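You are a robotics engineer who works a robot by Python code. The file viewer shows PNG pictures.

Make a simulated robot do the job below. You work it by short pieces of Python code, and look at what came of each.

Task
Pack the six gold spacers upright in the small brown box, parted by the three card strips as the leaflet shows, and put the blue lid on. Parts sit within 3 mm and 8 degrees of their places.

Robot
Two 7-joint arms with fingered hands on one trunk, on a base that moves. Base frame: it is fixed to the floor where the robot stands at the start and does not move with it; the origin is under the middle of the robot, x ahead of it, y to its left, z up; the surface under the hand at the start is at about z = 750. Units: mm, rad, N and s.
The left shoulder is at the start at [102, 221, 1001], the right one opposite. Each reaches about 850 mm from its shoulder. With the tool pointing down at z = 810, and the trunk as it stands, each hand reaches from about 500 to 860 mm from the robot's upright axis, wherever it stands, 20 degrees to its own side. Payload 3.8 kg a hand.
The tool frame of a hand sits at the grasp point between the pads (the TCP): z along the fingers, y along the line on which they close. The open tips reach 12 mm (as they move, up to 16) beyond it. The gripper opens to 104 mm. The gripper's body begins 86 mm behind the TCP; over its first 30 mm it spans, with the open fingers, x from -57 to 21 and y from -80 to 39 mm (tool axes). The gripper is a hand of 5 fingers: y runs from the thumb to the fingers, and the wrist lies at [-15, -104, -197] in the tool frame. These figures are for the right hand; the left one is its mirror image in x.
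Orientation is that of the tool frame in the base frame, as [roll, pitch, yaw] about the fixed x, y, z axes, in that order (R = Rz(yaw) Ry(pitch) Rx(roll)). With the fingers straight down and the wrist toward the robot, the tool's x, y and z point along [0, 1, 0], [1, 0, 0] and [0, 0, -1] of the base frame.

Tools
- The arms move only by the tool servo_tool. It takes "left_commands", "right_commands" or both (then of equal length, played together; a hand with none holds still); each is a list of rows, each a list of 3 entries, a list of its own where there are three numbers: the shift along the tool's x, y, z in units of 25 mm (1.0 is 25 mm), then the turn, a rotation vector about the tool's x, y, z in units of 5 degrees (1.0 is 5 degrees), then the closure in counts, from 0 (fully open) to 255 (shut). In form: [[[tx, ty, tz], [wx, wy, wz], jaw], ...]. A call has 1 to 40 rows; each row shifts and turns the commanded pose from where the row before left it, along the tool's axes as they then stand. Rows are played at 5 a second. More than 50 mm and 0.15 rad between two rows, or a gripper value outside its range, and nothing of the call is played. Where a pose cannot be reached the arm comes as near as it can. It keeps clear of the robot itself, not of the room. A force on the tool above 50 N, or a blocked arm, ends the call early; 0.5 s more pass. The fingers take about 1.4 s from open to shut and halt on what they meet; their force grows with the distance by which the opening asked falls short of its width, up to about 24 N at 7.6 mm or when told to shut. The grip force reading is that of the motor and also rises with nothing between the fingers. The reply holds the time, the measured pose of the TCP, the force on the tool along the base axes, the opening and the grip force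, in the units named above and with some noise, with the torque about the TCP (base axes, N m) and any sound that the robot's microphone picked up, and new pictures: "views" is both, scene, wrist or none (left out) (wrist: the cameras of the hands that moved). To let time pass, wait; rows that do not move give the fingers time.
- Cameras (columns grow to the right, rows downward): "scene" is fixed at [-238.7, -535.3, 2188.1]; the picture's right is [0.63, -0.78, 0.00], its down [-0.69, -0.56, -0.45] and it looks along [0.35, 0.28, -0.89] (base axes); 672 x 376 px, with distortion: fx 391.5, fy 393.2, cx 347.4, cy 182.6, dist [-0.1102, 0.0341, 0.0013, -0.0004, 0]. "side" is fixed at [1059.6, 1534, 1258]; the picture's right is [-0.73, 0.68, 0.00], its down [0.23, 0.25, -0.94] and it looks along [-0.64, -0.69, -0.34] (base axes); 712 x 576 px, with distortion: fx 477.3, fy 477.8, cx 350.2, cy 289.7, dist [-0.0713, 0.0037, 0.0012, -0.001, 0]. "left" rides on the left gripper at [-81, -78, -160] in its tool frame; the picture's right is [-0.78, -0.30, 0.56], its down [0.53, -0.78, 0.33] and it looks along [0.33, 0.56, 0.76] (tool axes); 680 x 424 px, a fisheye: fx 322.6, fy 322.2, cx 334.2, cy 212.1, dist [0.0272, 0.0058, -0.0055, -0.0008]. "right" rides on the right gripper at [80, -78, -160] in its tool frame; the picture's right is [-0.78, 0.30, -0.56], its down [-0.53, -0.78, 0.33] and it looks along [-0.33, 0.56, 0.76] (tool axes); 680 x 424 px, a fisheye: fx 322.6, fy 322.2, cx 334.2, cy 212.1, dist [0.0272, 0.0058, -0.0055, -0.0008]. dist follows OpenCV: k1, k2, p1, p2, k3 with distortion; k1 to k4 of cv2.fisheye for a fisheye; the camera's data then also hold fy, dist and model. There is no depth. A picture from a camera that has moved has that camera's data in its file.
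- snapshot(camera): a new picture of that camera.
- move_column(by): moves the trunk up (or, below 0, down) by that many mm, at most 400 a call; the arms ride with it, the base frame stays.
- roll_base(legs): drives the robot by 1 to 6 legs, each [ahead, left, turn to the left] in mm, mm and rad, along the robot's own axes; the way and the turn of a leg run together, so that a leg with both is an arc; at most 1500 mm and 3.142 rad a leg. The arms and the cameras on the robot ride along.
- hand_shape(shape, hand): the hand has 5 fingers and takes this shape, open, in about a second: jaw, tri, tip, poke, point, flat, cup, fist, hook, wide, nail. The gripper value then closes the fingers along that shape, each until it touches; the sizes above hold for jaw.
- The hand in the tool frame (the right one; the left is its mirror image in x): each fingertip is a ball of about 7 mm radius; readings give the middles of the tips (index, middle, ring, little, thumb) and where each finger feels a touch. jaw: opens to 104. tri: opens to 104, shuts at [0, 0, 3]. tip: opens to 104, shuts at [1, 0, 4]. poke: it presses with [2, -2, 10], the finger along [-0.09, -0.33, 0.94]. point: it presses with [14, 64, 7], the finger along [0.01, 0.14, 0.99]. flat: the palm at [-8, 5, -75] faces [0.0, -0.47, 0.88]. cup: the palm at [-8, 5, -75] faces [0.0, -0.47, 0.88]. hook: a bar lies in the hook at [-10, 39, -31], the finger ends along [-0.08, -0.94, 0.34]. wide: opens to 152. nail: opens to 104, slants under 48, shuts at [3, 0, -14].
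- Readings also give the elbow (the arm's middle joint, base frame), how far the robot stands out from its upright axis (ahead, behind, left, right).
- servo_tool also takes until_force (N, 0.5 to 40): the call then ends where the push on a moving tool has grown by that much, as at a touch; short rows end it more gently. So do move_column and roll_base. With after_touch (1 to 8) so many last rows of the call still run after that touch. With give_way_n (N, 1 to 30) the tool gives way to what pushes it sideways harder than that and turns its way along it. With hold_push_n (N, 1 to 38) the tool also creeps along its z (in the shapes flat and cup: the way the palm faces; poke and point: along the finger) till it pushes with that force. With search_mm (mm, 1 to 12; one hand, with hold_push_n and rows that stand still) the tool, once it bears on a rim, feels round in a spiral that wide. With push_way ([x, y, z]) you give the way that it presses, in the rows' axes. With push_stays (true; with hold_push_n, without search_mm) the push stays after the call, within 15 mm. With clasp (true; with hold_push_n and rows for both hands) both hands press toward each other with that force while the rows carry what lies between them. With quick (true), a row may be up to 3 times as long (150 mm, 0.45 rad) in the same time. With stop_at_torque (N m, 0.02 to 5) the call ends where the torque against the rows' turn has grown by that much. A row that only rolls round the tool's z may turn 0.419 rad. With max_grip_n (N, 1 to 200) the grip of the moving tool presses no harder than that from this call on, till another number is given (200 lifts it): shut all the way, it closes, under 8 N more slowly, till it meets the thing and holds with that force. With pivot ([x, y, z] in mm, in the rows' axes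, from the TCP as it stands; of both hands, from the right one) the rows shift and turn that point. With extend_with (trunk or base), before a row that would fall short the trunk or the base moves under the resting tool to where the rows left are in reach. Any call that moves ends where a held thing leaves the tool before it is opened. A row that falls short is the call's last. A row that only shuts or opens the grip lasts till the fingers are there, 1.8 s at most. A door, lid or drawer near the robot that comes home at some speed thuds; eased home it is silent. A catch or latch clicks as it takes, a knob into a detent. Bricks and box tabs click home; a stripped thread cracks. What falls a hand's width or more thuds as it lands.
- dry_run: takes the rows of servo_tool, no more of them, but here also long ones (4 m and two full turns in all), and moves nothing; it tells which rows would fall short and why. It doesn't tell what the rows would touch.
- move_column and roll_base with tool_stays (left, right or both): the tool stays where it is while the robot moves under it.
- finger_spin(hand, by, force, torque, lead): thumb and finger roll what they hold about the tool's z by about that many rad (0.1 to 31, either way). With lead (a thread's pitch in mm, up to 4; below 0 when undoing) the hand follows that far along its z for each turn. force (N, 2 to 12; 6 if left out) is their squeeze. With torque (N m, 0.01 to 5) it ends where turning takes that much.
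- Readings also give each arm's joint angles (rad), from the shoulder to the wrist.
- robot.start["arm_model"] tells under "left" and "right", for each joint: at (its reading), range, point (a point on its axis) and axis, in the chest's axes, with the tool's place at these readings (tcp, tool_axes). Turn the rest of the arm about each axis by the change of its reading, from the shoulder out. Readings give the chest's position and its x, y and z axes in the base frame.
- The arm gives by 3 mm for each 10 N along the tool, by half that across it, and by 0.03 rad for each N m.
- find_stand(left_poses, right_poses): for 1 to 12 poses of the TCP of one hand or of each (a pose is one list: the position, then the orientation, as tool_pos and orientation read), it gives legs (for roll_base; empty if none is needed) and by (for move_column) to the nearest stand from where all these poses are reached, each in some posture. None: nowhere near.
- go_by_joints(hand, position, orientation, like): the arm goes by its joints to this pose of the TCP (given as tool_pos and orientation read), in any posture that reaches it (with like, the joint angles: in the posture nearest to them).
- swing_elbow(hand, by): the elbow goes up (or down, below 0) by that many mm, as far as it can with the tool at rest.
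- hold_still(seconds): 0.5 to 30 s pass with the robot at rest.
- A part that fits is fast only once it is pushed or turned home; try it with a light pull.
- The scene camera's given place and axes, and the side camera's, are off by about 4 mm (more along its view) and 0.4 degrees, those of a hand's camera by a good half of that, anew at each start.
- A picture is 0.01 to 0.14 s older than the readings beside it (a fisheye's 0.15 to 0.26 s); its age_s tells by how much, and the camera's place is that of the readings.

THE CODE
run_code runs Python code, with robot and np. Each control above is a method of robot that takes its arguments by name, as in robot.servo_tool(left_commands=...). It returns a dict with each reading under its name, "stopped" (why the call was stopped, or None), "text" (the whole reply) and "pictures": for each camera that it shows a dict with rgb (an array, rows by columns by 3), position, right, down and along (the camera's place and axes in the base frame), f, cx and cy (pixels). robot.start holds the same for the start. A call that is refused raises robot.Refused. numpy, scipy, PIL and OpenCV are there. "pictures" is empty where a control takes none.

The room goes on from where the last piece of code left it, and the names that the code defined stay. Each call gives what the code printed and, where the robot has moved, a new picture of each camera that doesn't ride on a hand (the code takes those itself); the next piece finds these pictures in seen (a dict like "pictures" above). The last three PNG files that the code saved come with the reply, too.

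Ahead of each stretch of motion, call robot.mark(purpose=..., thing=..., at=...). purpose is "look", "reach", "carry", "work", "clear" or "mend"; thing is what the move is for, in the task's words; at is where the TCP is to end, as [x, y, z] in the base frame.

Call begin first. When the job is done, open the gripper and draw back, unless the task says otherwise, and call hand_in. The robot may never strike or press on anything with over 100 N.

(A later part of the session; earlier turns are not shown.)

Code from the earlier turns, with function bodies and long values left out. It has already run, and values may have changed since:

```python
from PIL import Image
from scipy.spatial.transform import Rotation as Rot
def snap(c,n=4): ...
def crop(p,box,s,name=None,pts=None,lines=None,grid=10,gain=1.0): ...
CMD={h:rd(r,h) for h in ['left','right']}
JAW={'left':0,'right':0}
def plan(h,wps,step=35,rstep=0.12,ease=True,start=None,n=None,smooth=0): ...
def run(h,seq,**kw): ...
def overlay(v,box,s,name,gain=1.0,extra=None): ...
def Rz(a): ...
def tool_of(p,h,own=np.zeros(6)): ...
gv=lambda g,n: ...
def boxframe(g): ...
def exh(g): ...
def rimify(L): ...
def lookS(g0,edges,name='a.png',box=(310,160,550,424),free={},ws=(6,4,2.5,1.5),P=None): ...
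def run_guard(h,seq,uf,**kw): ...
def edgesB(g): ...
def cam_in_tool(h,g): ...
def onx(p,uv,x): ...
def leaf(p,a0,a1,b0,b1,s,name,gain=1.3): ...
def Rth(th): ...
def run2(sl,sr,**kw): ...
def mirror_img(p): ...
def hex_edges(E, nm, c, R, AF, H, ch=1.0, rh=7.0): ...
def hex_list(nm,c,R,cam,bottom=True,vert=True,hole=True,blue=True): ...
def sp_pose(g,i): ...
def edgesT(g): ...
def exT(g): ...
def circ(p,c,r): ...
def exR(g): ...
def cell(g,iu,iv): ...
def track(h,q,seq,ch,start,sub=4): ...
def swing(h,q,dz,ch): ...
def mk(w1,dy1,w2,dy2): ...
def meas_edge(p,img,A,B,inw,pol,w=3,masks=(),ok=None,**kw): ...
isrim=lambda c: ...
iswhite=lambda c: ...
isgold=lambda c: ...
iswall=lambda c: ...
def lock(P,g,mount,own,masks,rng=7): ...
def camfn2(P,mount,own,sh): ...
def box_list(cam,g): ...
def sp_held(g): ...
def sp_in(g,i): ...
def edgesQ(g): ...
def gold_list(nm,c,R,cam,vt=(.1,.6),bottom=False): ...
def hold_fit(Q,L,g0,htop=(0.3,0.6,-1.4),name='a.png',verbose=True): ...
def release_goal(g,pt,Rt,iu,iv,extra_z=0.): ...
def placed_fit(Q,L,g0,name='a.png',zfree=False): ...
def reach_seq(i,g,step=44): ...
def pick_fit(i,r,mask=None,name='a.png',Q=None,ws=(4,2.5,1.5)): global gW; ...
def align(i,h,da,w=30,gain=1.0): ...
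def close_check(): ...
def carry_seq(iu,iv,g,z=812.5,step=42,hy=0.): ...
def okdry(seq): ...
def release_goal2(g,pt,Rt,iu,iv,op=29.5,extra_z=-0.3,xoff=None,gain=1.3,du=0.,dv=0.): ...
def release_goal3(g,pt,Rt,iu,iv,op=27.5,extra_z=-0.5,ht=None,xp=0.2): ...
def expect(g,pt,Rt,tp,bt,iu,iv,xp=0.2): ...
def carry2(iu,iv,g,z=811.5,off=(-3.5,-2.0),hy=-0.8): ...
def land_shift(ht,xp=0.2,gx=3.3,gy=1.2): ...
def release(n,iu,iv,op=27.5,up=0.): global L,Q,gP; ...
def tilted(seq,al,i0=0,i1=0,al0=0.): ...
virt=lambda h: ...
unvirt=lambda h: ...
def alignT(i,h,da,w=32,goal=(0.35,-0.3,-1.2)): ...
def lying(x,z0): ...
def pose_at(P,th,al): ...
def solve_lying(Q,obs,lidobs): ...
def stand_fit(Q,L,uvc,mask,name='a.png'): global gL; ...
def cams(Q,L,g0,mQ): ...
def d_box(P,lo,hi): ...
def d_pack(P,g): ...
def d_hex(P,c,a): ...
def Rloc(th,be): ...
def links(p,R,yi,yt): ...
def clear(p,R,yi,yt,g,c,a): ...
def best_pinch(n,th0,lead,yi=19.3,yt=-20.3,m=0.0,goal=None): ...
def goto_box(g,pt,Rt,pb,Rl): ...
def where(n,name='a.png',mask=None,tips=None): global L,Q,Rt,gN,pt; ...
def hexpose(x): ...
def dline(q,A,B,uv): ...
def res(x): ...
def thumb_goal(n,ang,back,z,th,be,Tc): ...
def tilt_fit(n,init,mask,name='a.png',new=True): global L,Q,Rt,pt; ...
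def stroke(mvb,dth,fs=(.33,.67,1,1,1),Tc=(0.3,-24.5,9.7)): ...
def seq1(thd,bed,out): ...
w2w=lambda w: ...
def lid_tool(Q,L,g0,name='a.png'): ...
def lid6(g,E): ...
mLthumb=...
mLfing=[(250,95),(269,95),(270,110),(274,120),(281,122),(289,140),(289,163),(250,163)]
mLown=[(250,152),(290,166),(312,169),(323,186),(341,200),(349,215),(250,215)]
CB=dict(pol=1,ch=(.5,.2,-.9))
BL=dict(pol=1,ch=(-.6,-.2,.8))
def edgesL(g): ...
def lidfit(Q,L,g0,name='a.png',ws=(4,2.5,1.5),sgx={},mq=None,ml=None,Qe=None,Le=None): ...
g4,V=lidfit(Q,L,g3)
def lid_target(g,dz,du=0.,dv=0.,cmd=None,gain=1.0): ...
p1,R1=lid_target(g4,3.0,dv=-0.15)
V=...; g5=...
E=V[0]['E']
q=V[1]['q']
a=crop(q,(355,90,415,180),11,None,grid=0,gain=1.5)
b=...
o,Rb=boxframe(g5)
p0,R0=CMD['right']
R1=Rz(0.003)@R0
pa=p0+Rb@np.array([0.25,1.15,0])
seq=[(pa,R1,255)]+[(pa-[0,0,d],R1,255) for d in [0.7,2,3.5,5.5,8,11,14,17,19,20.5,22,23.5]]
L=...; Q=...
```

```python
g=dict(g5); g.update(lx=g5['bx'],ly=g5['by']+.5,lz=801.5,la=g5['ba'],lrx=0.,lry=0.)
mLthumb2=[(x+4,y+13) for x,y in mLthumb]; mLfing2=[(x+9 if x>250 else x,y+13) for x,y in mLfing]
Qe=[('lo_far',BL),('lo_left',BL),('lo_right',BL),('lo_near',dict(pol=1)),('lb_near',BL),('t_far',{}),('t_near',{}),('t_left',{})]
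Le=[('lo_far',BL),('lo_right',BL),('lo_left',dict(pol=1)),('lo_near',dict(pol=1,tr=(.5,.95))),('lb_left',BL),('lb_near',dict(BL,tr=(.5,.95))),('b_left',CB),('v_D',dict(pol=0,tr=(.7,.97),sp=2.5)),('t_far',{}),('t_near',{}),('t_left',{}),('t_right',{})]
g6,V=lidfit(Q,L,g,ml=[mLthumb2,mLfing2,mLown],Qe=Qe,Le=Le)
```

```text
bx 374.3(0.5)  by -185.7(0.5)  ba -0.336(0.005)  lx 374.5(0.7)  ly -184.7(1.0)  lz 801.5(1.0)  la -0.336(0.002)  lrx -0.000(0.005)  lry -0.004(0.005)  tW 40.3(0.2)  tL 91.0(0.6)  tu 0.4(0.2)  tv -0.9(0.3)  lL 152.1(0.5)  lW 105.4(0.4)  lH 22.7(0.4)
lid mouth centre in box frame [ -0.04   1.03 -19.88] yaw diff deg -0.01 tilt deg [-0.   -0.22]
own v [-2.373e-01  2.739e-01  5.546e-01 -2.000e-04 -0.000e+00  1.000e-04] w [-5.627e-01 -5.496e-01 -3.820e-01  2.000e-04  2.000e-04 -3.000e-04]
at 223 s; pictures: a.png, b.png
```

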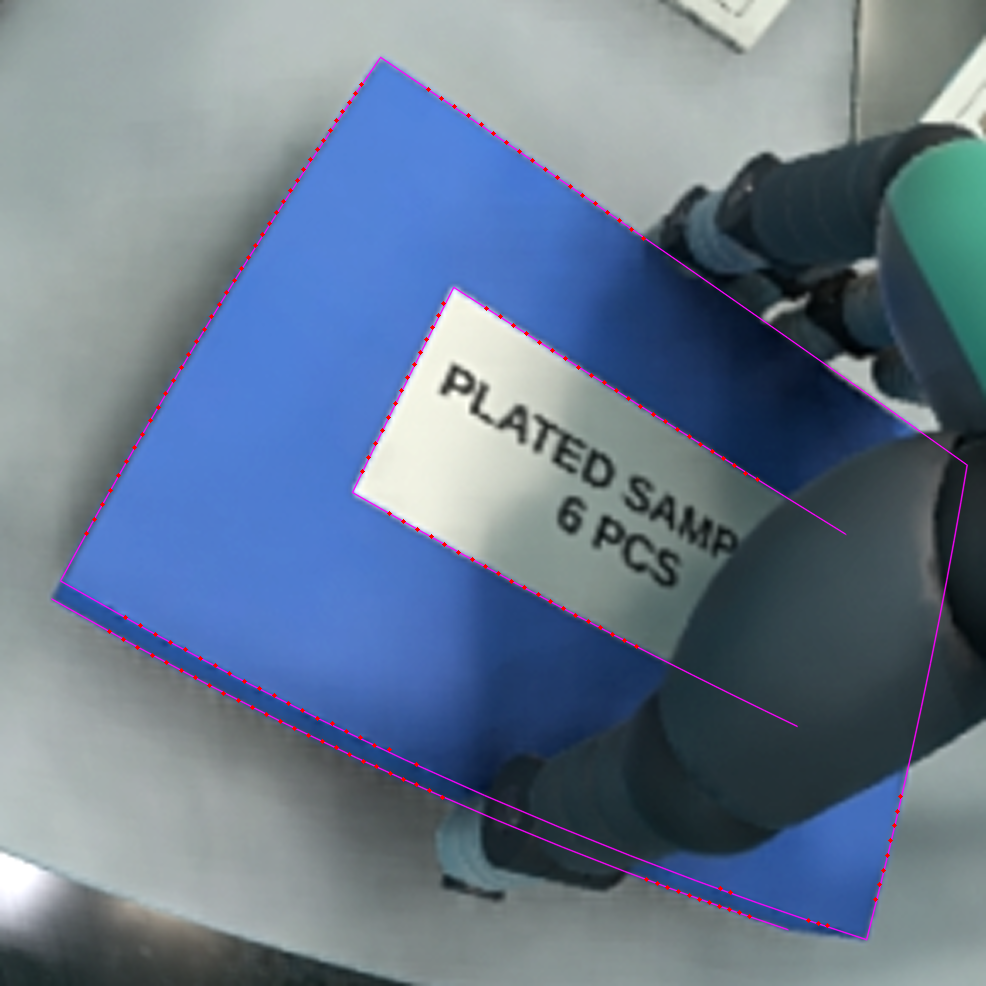

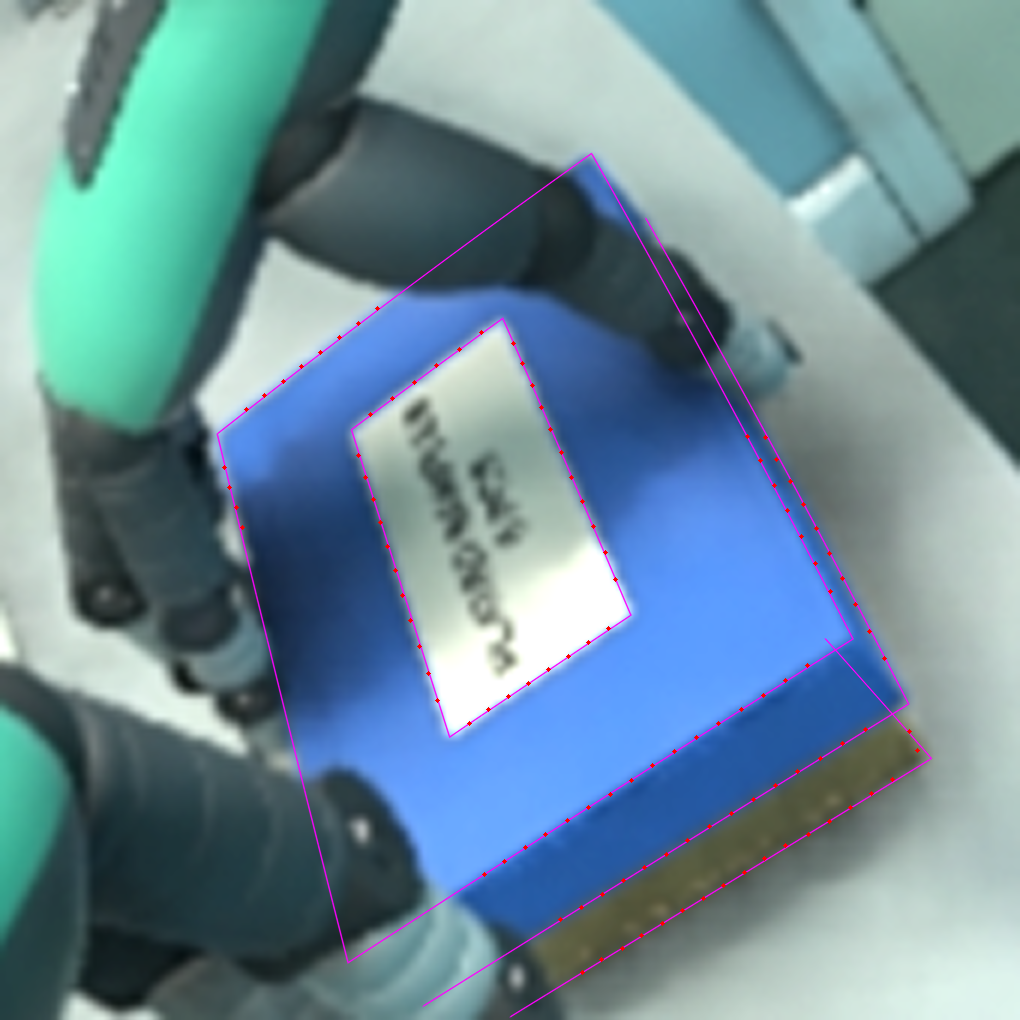

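```python
o,Rb=boxframe(g6); p0,R0=CMD['right']
pa=p0+Rb@np.array([0,-0.7,0])
seq=[(pa+[0,0,0.2],R0,255)]+[(pa-[0,0,d],R0,255) for d in [1.2,2.6,4,5.2,5.2,5.2]]
robot.mark(purpose='work',thing='blue lid',at=[float(x) for x in seq[-1][0]])
r=run_guard('right',seq,17)
print([l for l in r['text'].split('\n') if not l.startswith(('left','chest','robot','stands','trunk'))])
Q=snap('right',6); L=snap('left',6)
g7,V=lidfit(Q,L,g6,ml=[mLthumb2,mLfing2,mLown],Qe=Qe,Le=Le)
pt,Rt=tool_of(Q,'right',gv(g7,'_v')); print('lid top in tool',(Rt.T@(np.array([g7['lx'],g7['ly'],g7['lz']])-pt)).round(1))
```

```text
right t 224.2 stopped None pos [ 375.1 -186.   791.3] ori [-3.139, -0.037, 1.241] err [-2.3 -0.5  3.1] F [-0.1, -0.5, 8.2] T [-0.06, -0.08, 0.0] w 97.7 gf 12.2
  tips [[6.2, 59.8, 2.1], [-11.1, 58.0, 3.6], [-27.1, 57.8, 1.0], [-43.9, 54.5, -18.5], [0.7, -59.5, 1.2]] q [1.887, 0.04, -1.6, 1.662, 0.942, -1.744, 1.918] elbow [256.9, -501.4, 997.9] {'left_mean force': [0.0, -0.04, -0.24], 'right_mean force': [-1.14, -0.35, 8.46], 'right_touch': [[5.8, 52.3, -7.2], [-11.1, 53.6, 3.5], [-26.7, 53.2, 0.8], None, [0.8, -53.1, -4.8]]}
['t: 224.2', 'right_tool_pos: [375.1, -186.0, 791.3]', 'right_orientation: [-3.139, -0.037, 1.241]', 'right_ft_force: [-0.1, -0.5, 8.2]', 'right_mean force: [-1.14, -0.35, 8.46]', 'right_ft_torque: [-0.06, -0.08, 0.0]', 'right_gripper_width: 97.7', 'right_grip_force: 12.2', 'right_shape: wide', 'right_fingertips: [[6.2, 59.8, 2.1], [-11.1, 58.0, 3.6], [-27.1, 57.8, 1.0], [-43.9, 54.5, -18.5], [0.7, -59.5, 1.2]]', 'right_touch: [[5.8, 52.3, -7.2], [-11.1, 53.6, 3.5], [-26.7, 53.2, 0.8], -, [0.8, -53.1, -4.8]]', 'right_joint angles: [1.887, 0.04, -1.6, 1.662, 0.942, -1.744, 1.918]', 'right_elbow: [256.9, -501.4, 997.9]', "right joints allow a turn about the tool's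 z of: [1.396, -3.491]"]
bx 374.2(0.5)  by -185.6(0.5)  ba -0.335(0.005)  lx 374.2(0.6)  ly -185.3(1.0)  lz 800.9(1.0)  la -0.339(0.002)  lrx 0.001(0.005)  lry -0.005(0.005)  tW 40.3(0.2)  tL 91.1(0.6)  tu 0.4(0.2)  tv -0.9(0.3)  lL 152.2(0.5)  lW 105.4(0.4)  lH 22.9(0.4)
lid mouth centre in box frame [ -0.06   0.34 -20.6 ] yaw diff deg -0.2 tilt deg [ 0.03 -0.29]
own v [-5.3100e-02  4.1070e-01  1.1628e+00 -3.0000e-04  0.0000e+00  1.0000e-04] w [ 4.8320e-01 -1.1381e+00 -4.3700e-01  1.0000e-04 -2.0000e-04 -0.0000e+00]
lid top in tool [ 0.4 -0.7 -8.3]
at 224 s; pictures: scene, side, a.png, b.png
```

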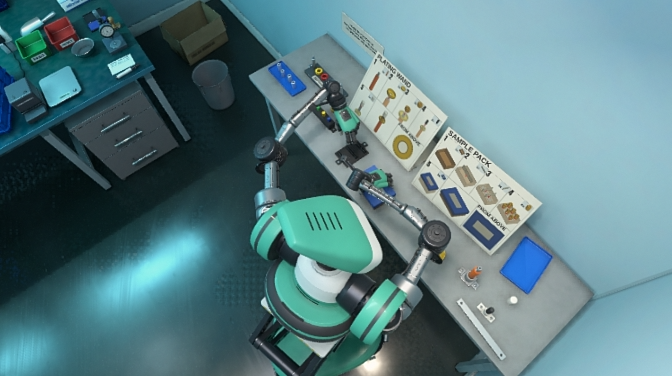

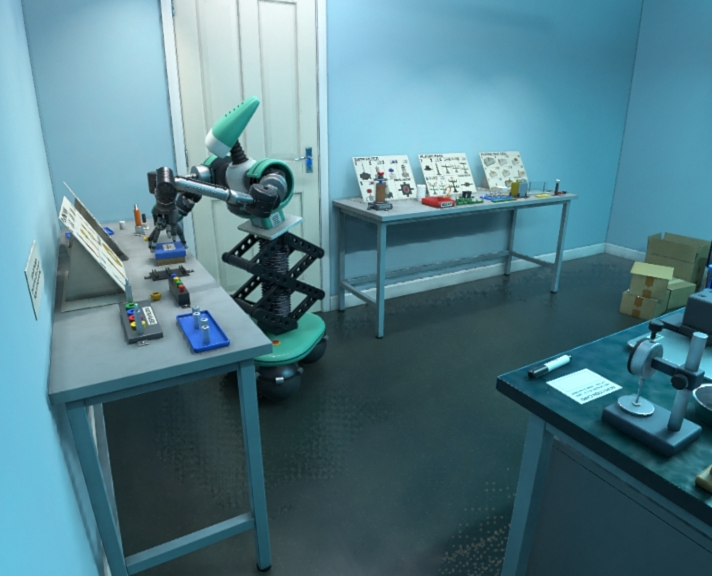

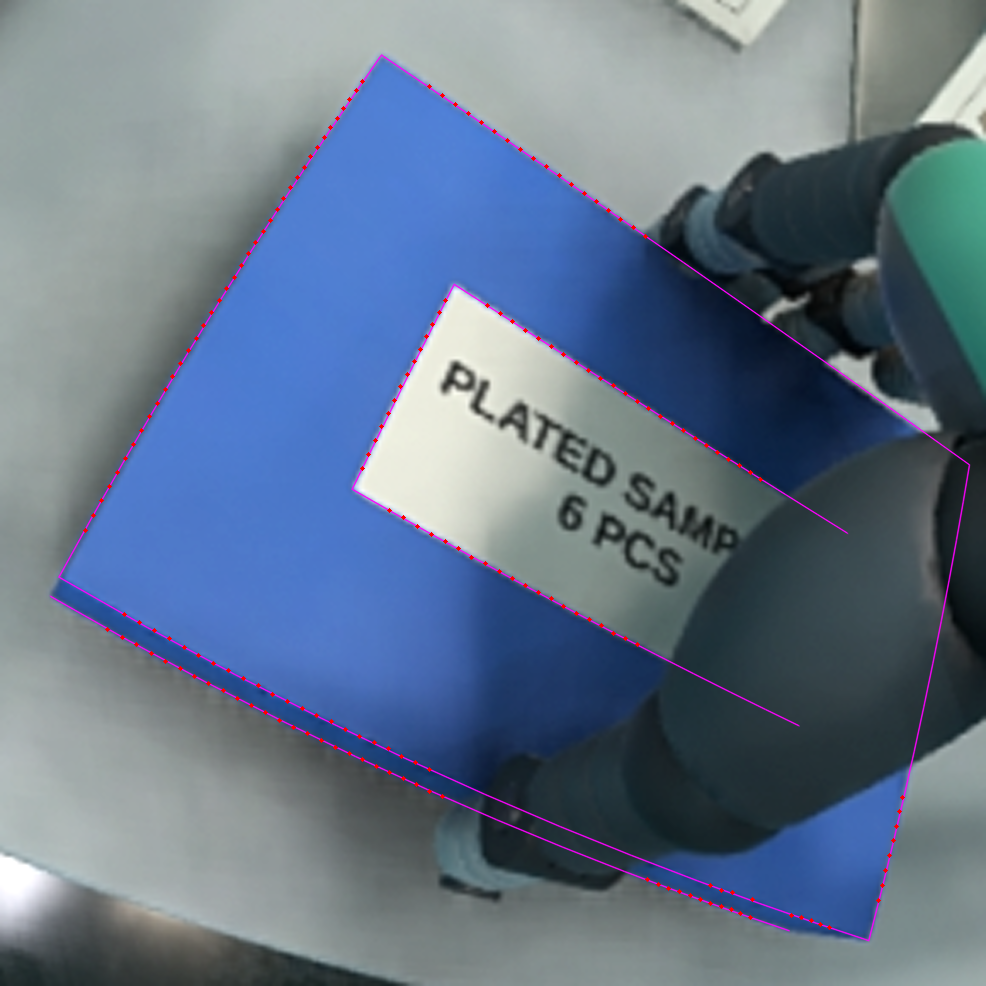

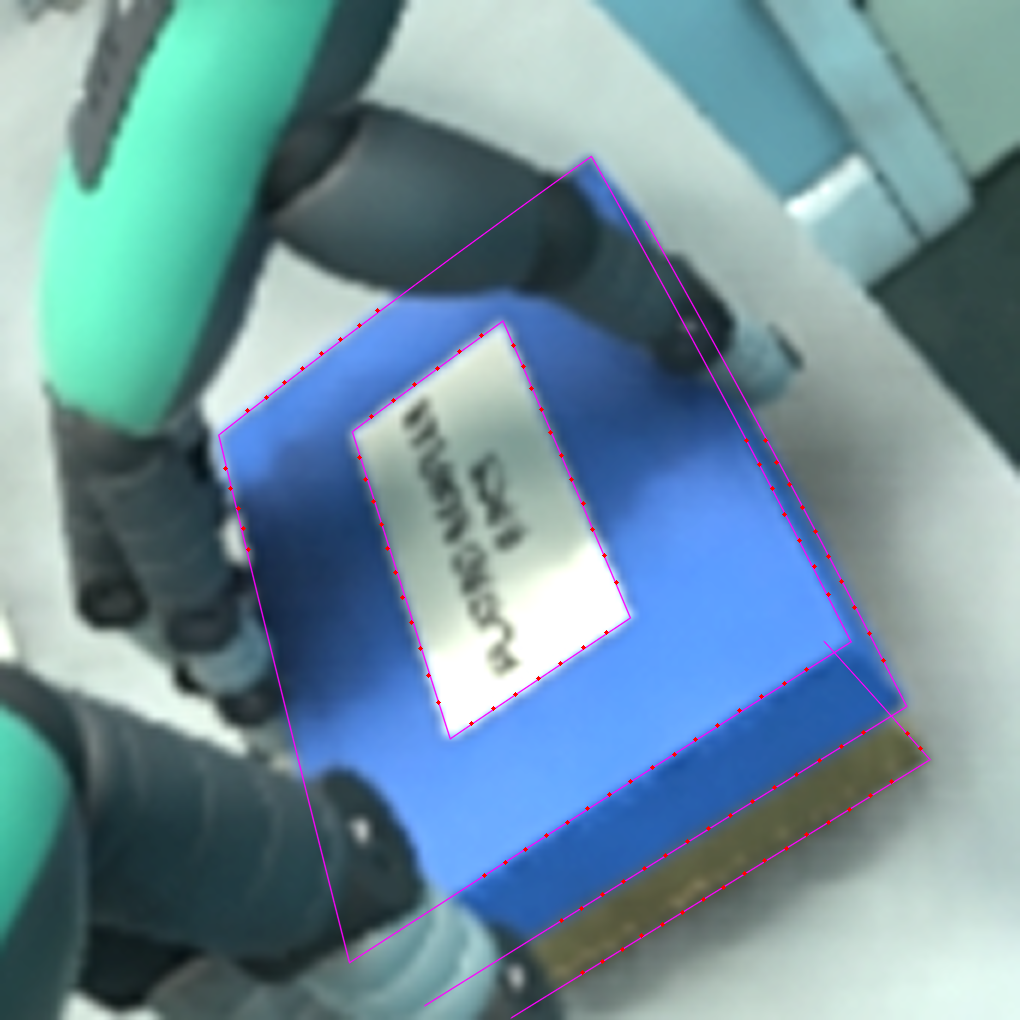

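```python
p0,R0=CMD['right']
seq=[(p0-[0,0,d],R0,255) for d in [0.5,2,4,6,8,10,11.5]]
robot.mark(purpose='work',thing='blue lid',at=[float(x) for x in p0-[0,0,1]])
r=run_guard('right',seq,16,max_grip_n=20)
print([l for l in r['text'].split('\n') if not l.startswith(('left','chest','robot','stands','trunk'))])
Q=snap('right',6); L=snap('left',6)
g8,V=lidfit(Q,L,g7,ml=[mLthumb2,mLfing2,mLown],Qe=Qe,Le=Le)
pt,Rt=tool_of(Q,'right',gv(g8,'_v')); print('lid top in tool',(Rt.T@(np.array([g8['lx'],g8['ly'],g8['lz']])-pt)).round(1))
```

```text
right t 226.3 stopped stopped in row 7 (right hand): the force on the tool changed by as much as was asked; the commanded pose now lies on the row's line, as far along as the tool got pos [ 374.3 -184.8  791.5] ori [-3.136, -0.043, 1.244] err [-3.1  0.7 14.8] F [-1.5, 0.2, 5.8] T [0.11, 0.07, 0.02] w 99.0 gf 19.5
  tips [[4.6, 61.2, 1.8], [-10.6, 58.9, 2.5], [-27.9, 59.1, -0.3], [-43.9, 54.5, -18.5], [0.2, -56.5, 1.6]] q [1.881, 0.042, -1.593, 1.665, 0.935, -1.744, 1.915] elbow [256.1, -502.9, 994.8] {'right_touch': [[6.6, 54.6, -6.6], [-10.4, 55.2, 2.6], [-28.4, 53.8, -1.2], None, [1.1, -51.1, -6.1]]}
t: 226.3
left_tool_pos: [434.3, 9.7, 884.3]
left_orientation: [3.139, -0.002, -0.28]
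left_ft_force: [-0.2, 0.4, 0.2]
left_ft_torque: [0.01, -0.05, 0.01]
left_gripper_width: 38.7
left_grip_force: 0.1
left_shape: tri
left_fingertips: [[-9.6, 27.4, 3.8], [9.1, 26.8, 4.6], [24.8, -6.7, -55.3], [36.9, -8.1, -62.1], [0.4, -28.5, 3.1]]
left_joint angles: [1.73, 0.904, -1.028, 1.168, 1.984, -1.883, -1.438]
left_elbow: [162.9, 138.9, 984.2]
right_tool_pos: [374.3, -184.8, 791.5]
right_orientation: [-3.136, -0.043, 1.244]
right_ft_force: [-1.5, 0.2, 5.8]
right_ft_torque: [0.11, 0.07, 0.02]
right_gripper_width: 99.0
right_grip_force: 19.5
right_shape: wide
right_fingertips: [[4.6, 61.2, 1.8], [-10.6, 58.9, 2.5], [-27.9, 59.1, -0.3], [-43.9, 54.5, -18.5], [0.2, -56.5, 1.6]]
right_touch: [[6.6, 54.6, -6.6], [-10.4, 55.2, 2.6], [-28.4, 53.8, -1.2], -, [1.1, -51.1, -6.1]]
right_joint angles: [1.881, 0.042, -1.593, 1.665, 0.935, -1.744, 1.915]
right_elbow: [256.1, -502.9, 994.8]
right joints allow a turn about the tool's z of: [1.222, -3.491]
trunk travel left (down, up): [-101.0, 355.0]
robot x, y, heading: [-137.5, -296.2, -0.004]
stands out: [666.0, 362.0, 502.0, 336.0]
chest position: [-74.2, -296.5, 1014.0]
chest axes: [[0.9467, -0.0022, -0.3221], [0.0024, 1.0, 0.0001], [0.3221, -0.0009, 0.9467]]
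stopped in row 7 (right hand): the force on the tool changed by as much as was asked; the commanded pose now lies on the row's line, as far along as the tool got
['t: 226.3', 'right_tool_pos: [374.3, -184.8, 791.5]', 'right_orientation: [-3.136, -0.043, 1.244]', 'right_ft_force: [-1.5, 0.2, 5.8]', 'right_ft_torque: [0.11, 0.07, 0.02]', 'right_gripper_width: 99.0', 'right_grip_force: 19.5', 'right_shape: wide', 'right_fingertips: [[4.6, 61.2, 1.8], [-10.6, 58.9, 2.5], [-27.9, 59.1, -0.3], [-43.9, 54.5, -18.5], [0.2, -56.5, 1.6]]', 'right_touch: [[6.6, 54.6, -6.6], [-10.4, 55.2, 2.6], [-28.4, 53.8, -1.2], -, [1.1, -51.1, -6.1]]', 'right_joint angles: [1.881, 0.042, -1.593, 1.665, 0.935, -1.744, 1.915]', 'right_elbow: [256.1, -502.9, 994.8]', "right joints allow a turn about the tool's z of: [1.222, -3.491]", "stopped in row 7 (right hand): the force on the tool changed by as much as was asked; the commanded pose now lies on the row's line, as far along as the tool got"]
bx 374.3(0.5)  by -185.6(0.5)  ba -0.336(0.005)  lx 374.9(0.6)  ly -185.4(1.0)  lz 800.5(1.0)  la -0.339(0.002)  lrx 0.001(0.005)  lry -0.011(0.005)  tW 40.3(0.2)  tL 91.2(0.7)  tu 0.4(0.2)  tv -1.0(0.3)  lL 152.2(0.5)  lW 105.5(0.4)  lH 22.9(0.4)
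lid mouth centre in box frame [  0.76   0.38 -21.06] yaw diff deg -0.2 tilt deg [ 0.07 -0.6 ]
own v [-9.6980e-01  6.0750e-01  1.4943e+00 -5.0000e-04  2.0000e-04  2.0000e-04] w [-2.3490e-01 -9.3950e-01 -1.0355e+00  5.0000e-04 -0.0000e+00 -3.0000e-04]
lid top in tool [-0.1  0.8 -9.2]
at 226 s; pictures: scene, side, a.png, b.png
```

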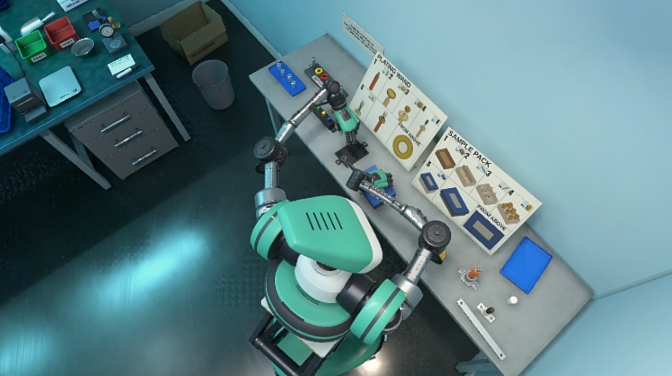

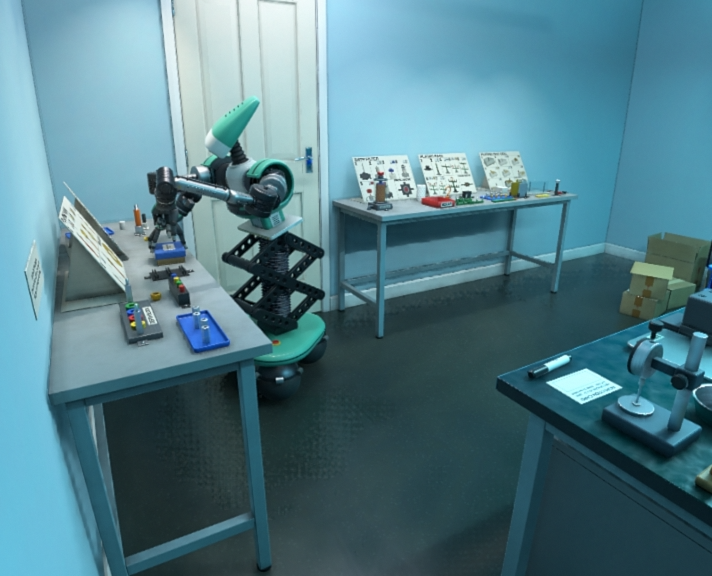

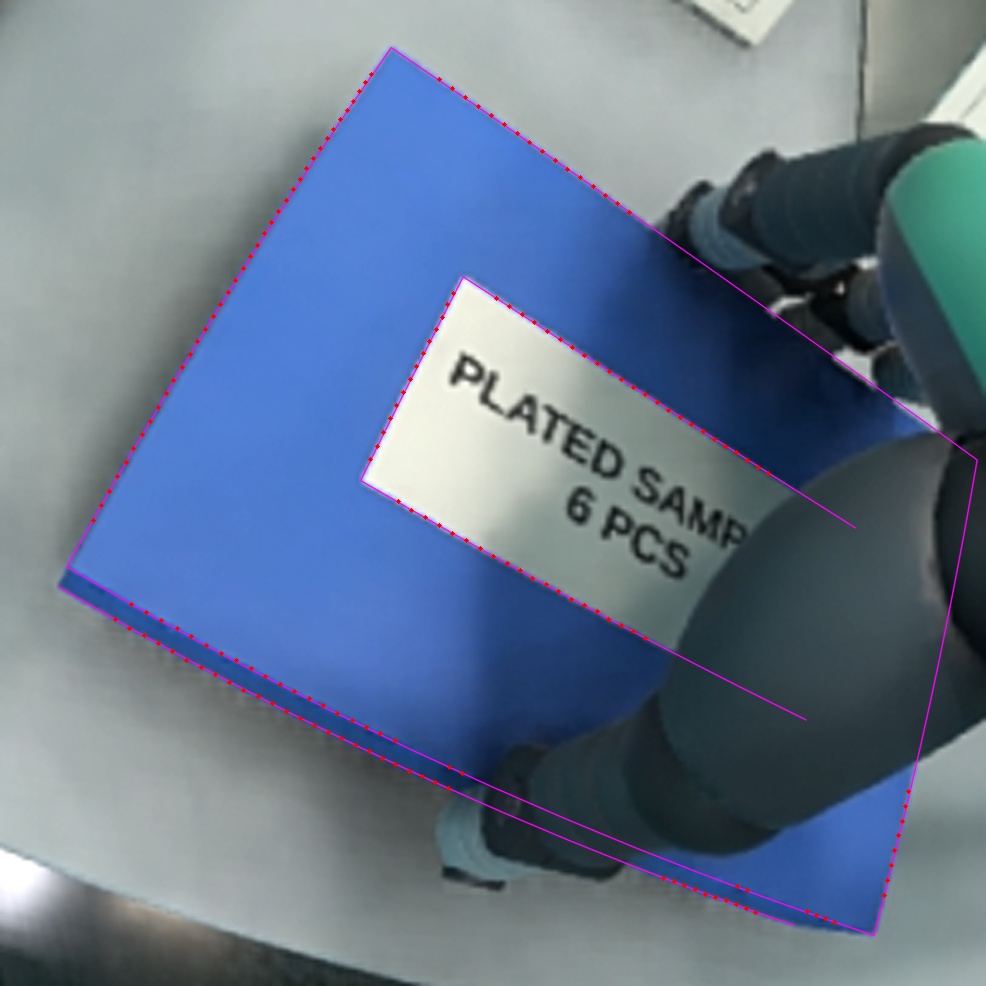

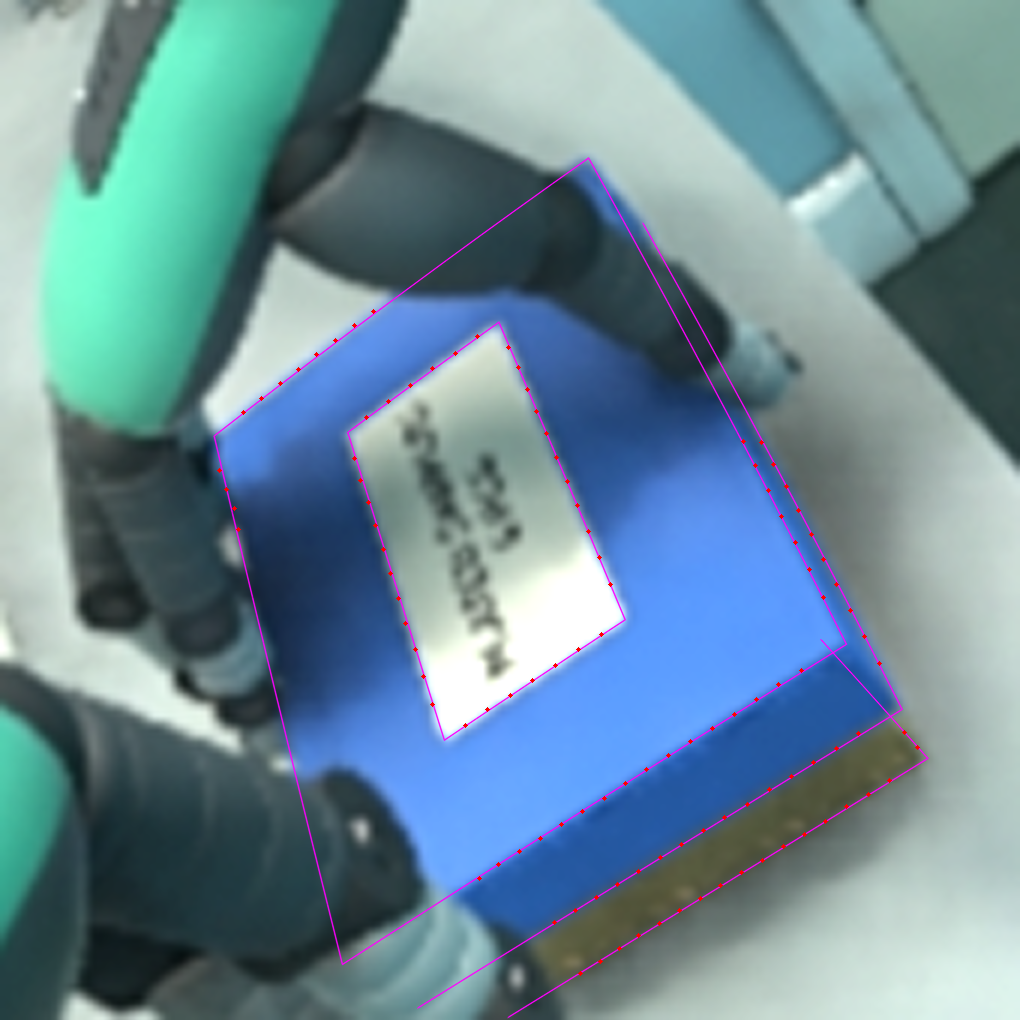

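```python
p0,R0=CMD['right']; CMD['right']=(np.array([p0[0],p0[1],790.0]),R0); p0=CMD['right'][0]
j=w2w(124)
seq=[(p0+[0,0,1.5],R0,255),(p0+[0,0,1.5],R0,j),(p0+[0,0,1.5],R0,j)]
JAW['right']=j
seq+=plan('right',[(p0+[0,0,45],R0,j),(np.array([372,-250,915.]),Rth(-0.33),0)],start=(p0+[0,0,1.5],R0),step=25,smooth=0.6)
JAW['right']=255
print([(s[0].round(0).tolist(),round(s[2])) for s in seq])
if okdry(seq):
    robot.mark(purpose='clear',thing='blue lid',at=[float(x) for x in seq[-1][0]])
    r=run('right',seq)
    Q=snap('right',8); L=snap('left',8)
    crop(Q,(0,0,680,424),2,'a.png',grid=0,gain=1.2); crop(L,(250,45,420,225),5.5,'b.png',grid=0,gain=1.3)
```

```text
[([377.0, -185.0, 792.0], 255), ([377.0, -185.0, 792.0], 47), ([377.0, -185.0, 792.0], 47), ([377.0, -185.0, 800.0], 47), ([377.0, -185.0, 817.0], 47), ([377.0, -190.0, 839.0], 44), ([376.0, -204.0, 858.0], 33), ([375.0, -219.0, 876.0], 23), ([373.0, -234.0, 895.0], 12), ([372.0, -245.0, 909.0], 4), ([372.0, -250.0, 915.0], 0)]
right t 230.2 stopped None pos [ 370.  -250.4  914. ] ori [-3.142, 0.001, 1.239] err [-2.  -0.4 -1. ] F [-0.3, 0.8, -0.7] T [0.03, 0.01, 0.01] w 151.5 gf 0.1
  tips [[6.5, 82.2, -14.0], [-10.5, 83.3, -12.0], [-27.4, 83.3, -17.3], [-46.3, 78.5, -37.3], [0.1, -84.0, -14.8]] q [2.204, 0.234, -1.545, 1.803, 1.265, -1.791, 1.826] elbow [239.1, -559.3, 1092.7] {}
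at 230 s; pictures: scene, side, a.png, b.png
```

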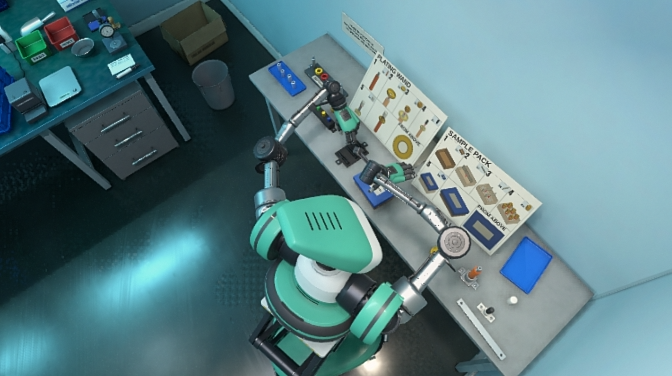

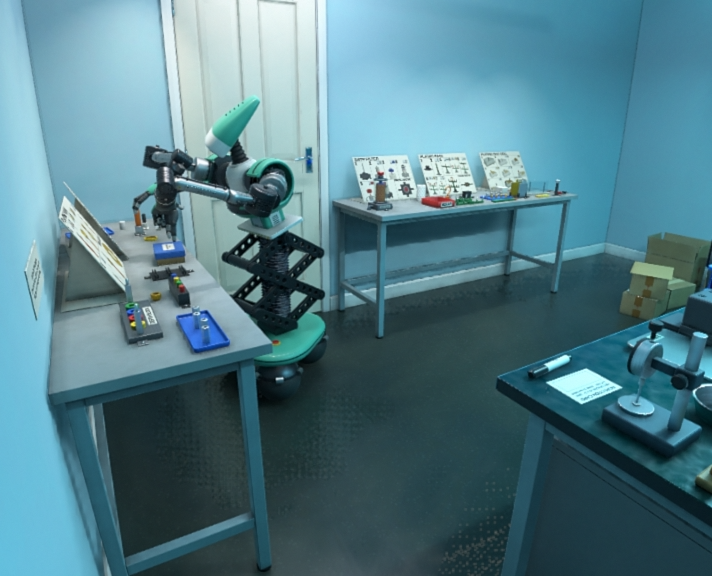

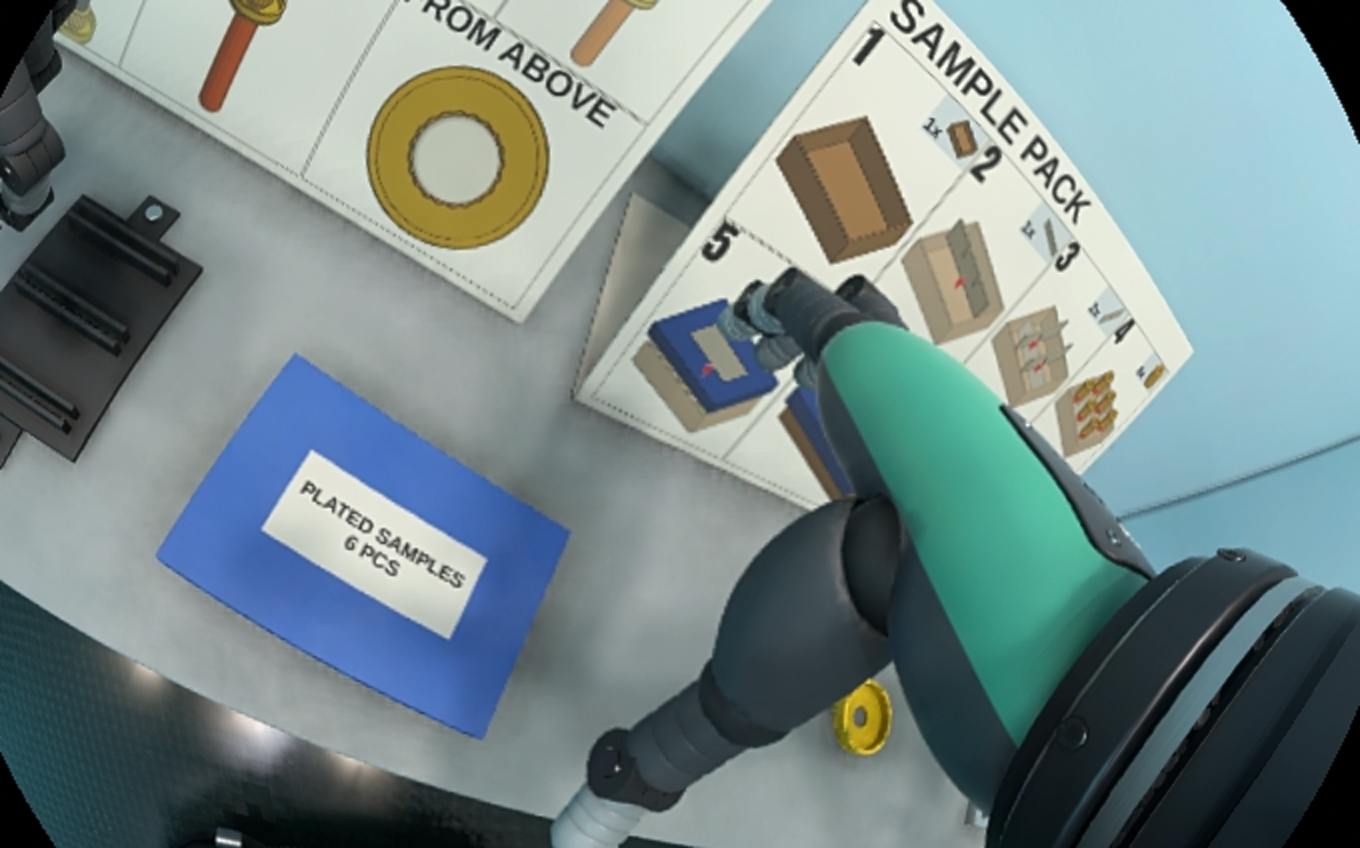

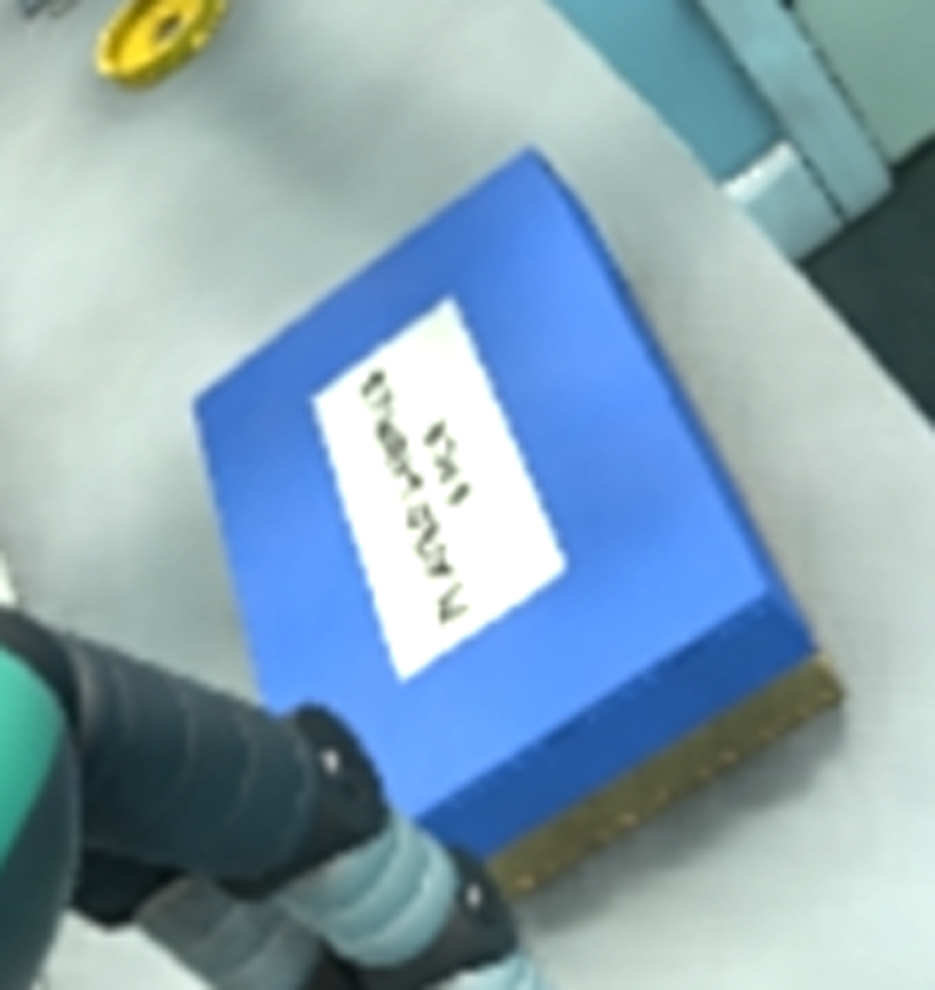

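```python
Qe2=[('lo_far',BL),('lo_left',BL),('lo_right',BL),('t_far',{}),('t_near',{}),('t_left',{}),('t_right',{})]
g9,V=lidfit(Q,L,g8,mq=[[(600,0),(680,0),(680,10)]],ml=[mLown],Qe=Qe2,Le=Le,ws=(6,4,2.5,1.5))
overlay(V[0],(60,160,310,390),4,'a.png',1.2)
S0=robot.start['pictures']; print(list(S0))
s1=snap('scene',4); d1=snap('side',4)
A=np.hstack([crop(S0['scene'],(240,10,610,376),2.5,grid=0),crop(s1,(240,10,610,376),2.5,grid=0)])
Image.fromarray(A).save('c.png')
```

```text
bx 374.5(0.5)  by -185.5(0.5)  ba -0.336(0.005)  lx 376.5(0.6)  ly -186.0(1.0)  lz 801.4(1.0)  la -0.340(0.003)  lrx -0.004(0.005)  lry -0.007(0.008)  tW 40.3(0.3)  tL 90.2(0.4)  tu 0.4(0.2)  tv -0.3(0.2)  lL 152.2(0.4)  lW 105.5(0.4)  lH 22.9(0.4)
lid mouth centre in box frame [  2.28   0.06 -20.22] yaw diff deg -0.23 tilt deg [-0.26 -0.43]
own v [-1.2953e+00  7.5000e-03  7.3320e-01 -1.0000e-04  3.0000e-04  1.0000e-04] w [-2.861e-01 -5.720e-01 -3.290e-01 -0.000e+00  1.000e-04 -2.000e-04]
['scene', 'right', 'left', 'side']
at 230 s; pictures: b.png, a.png, c.png
```

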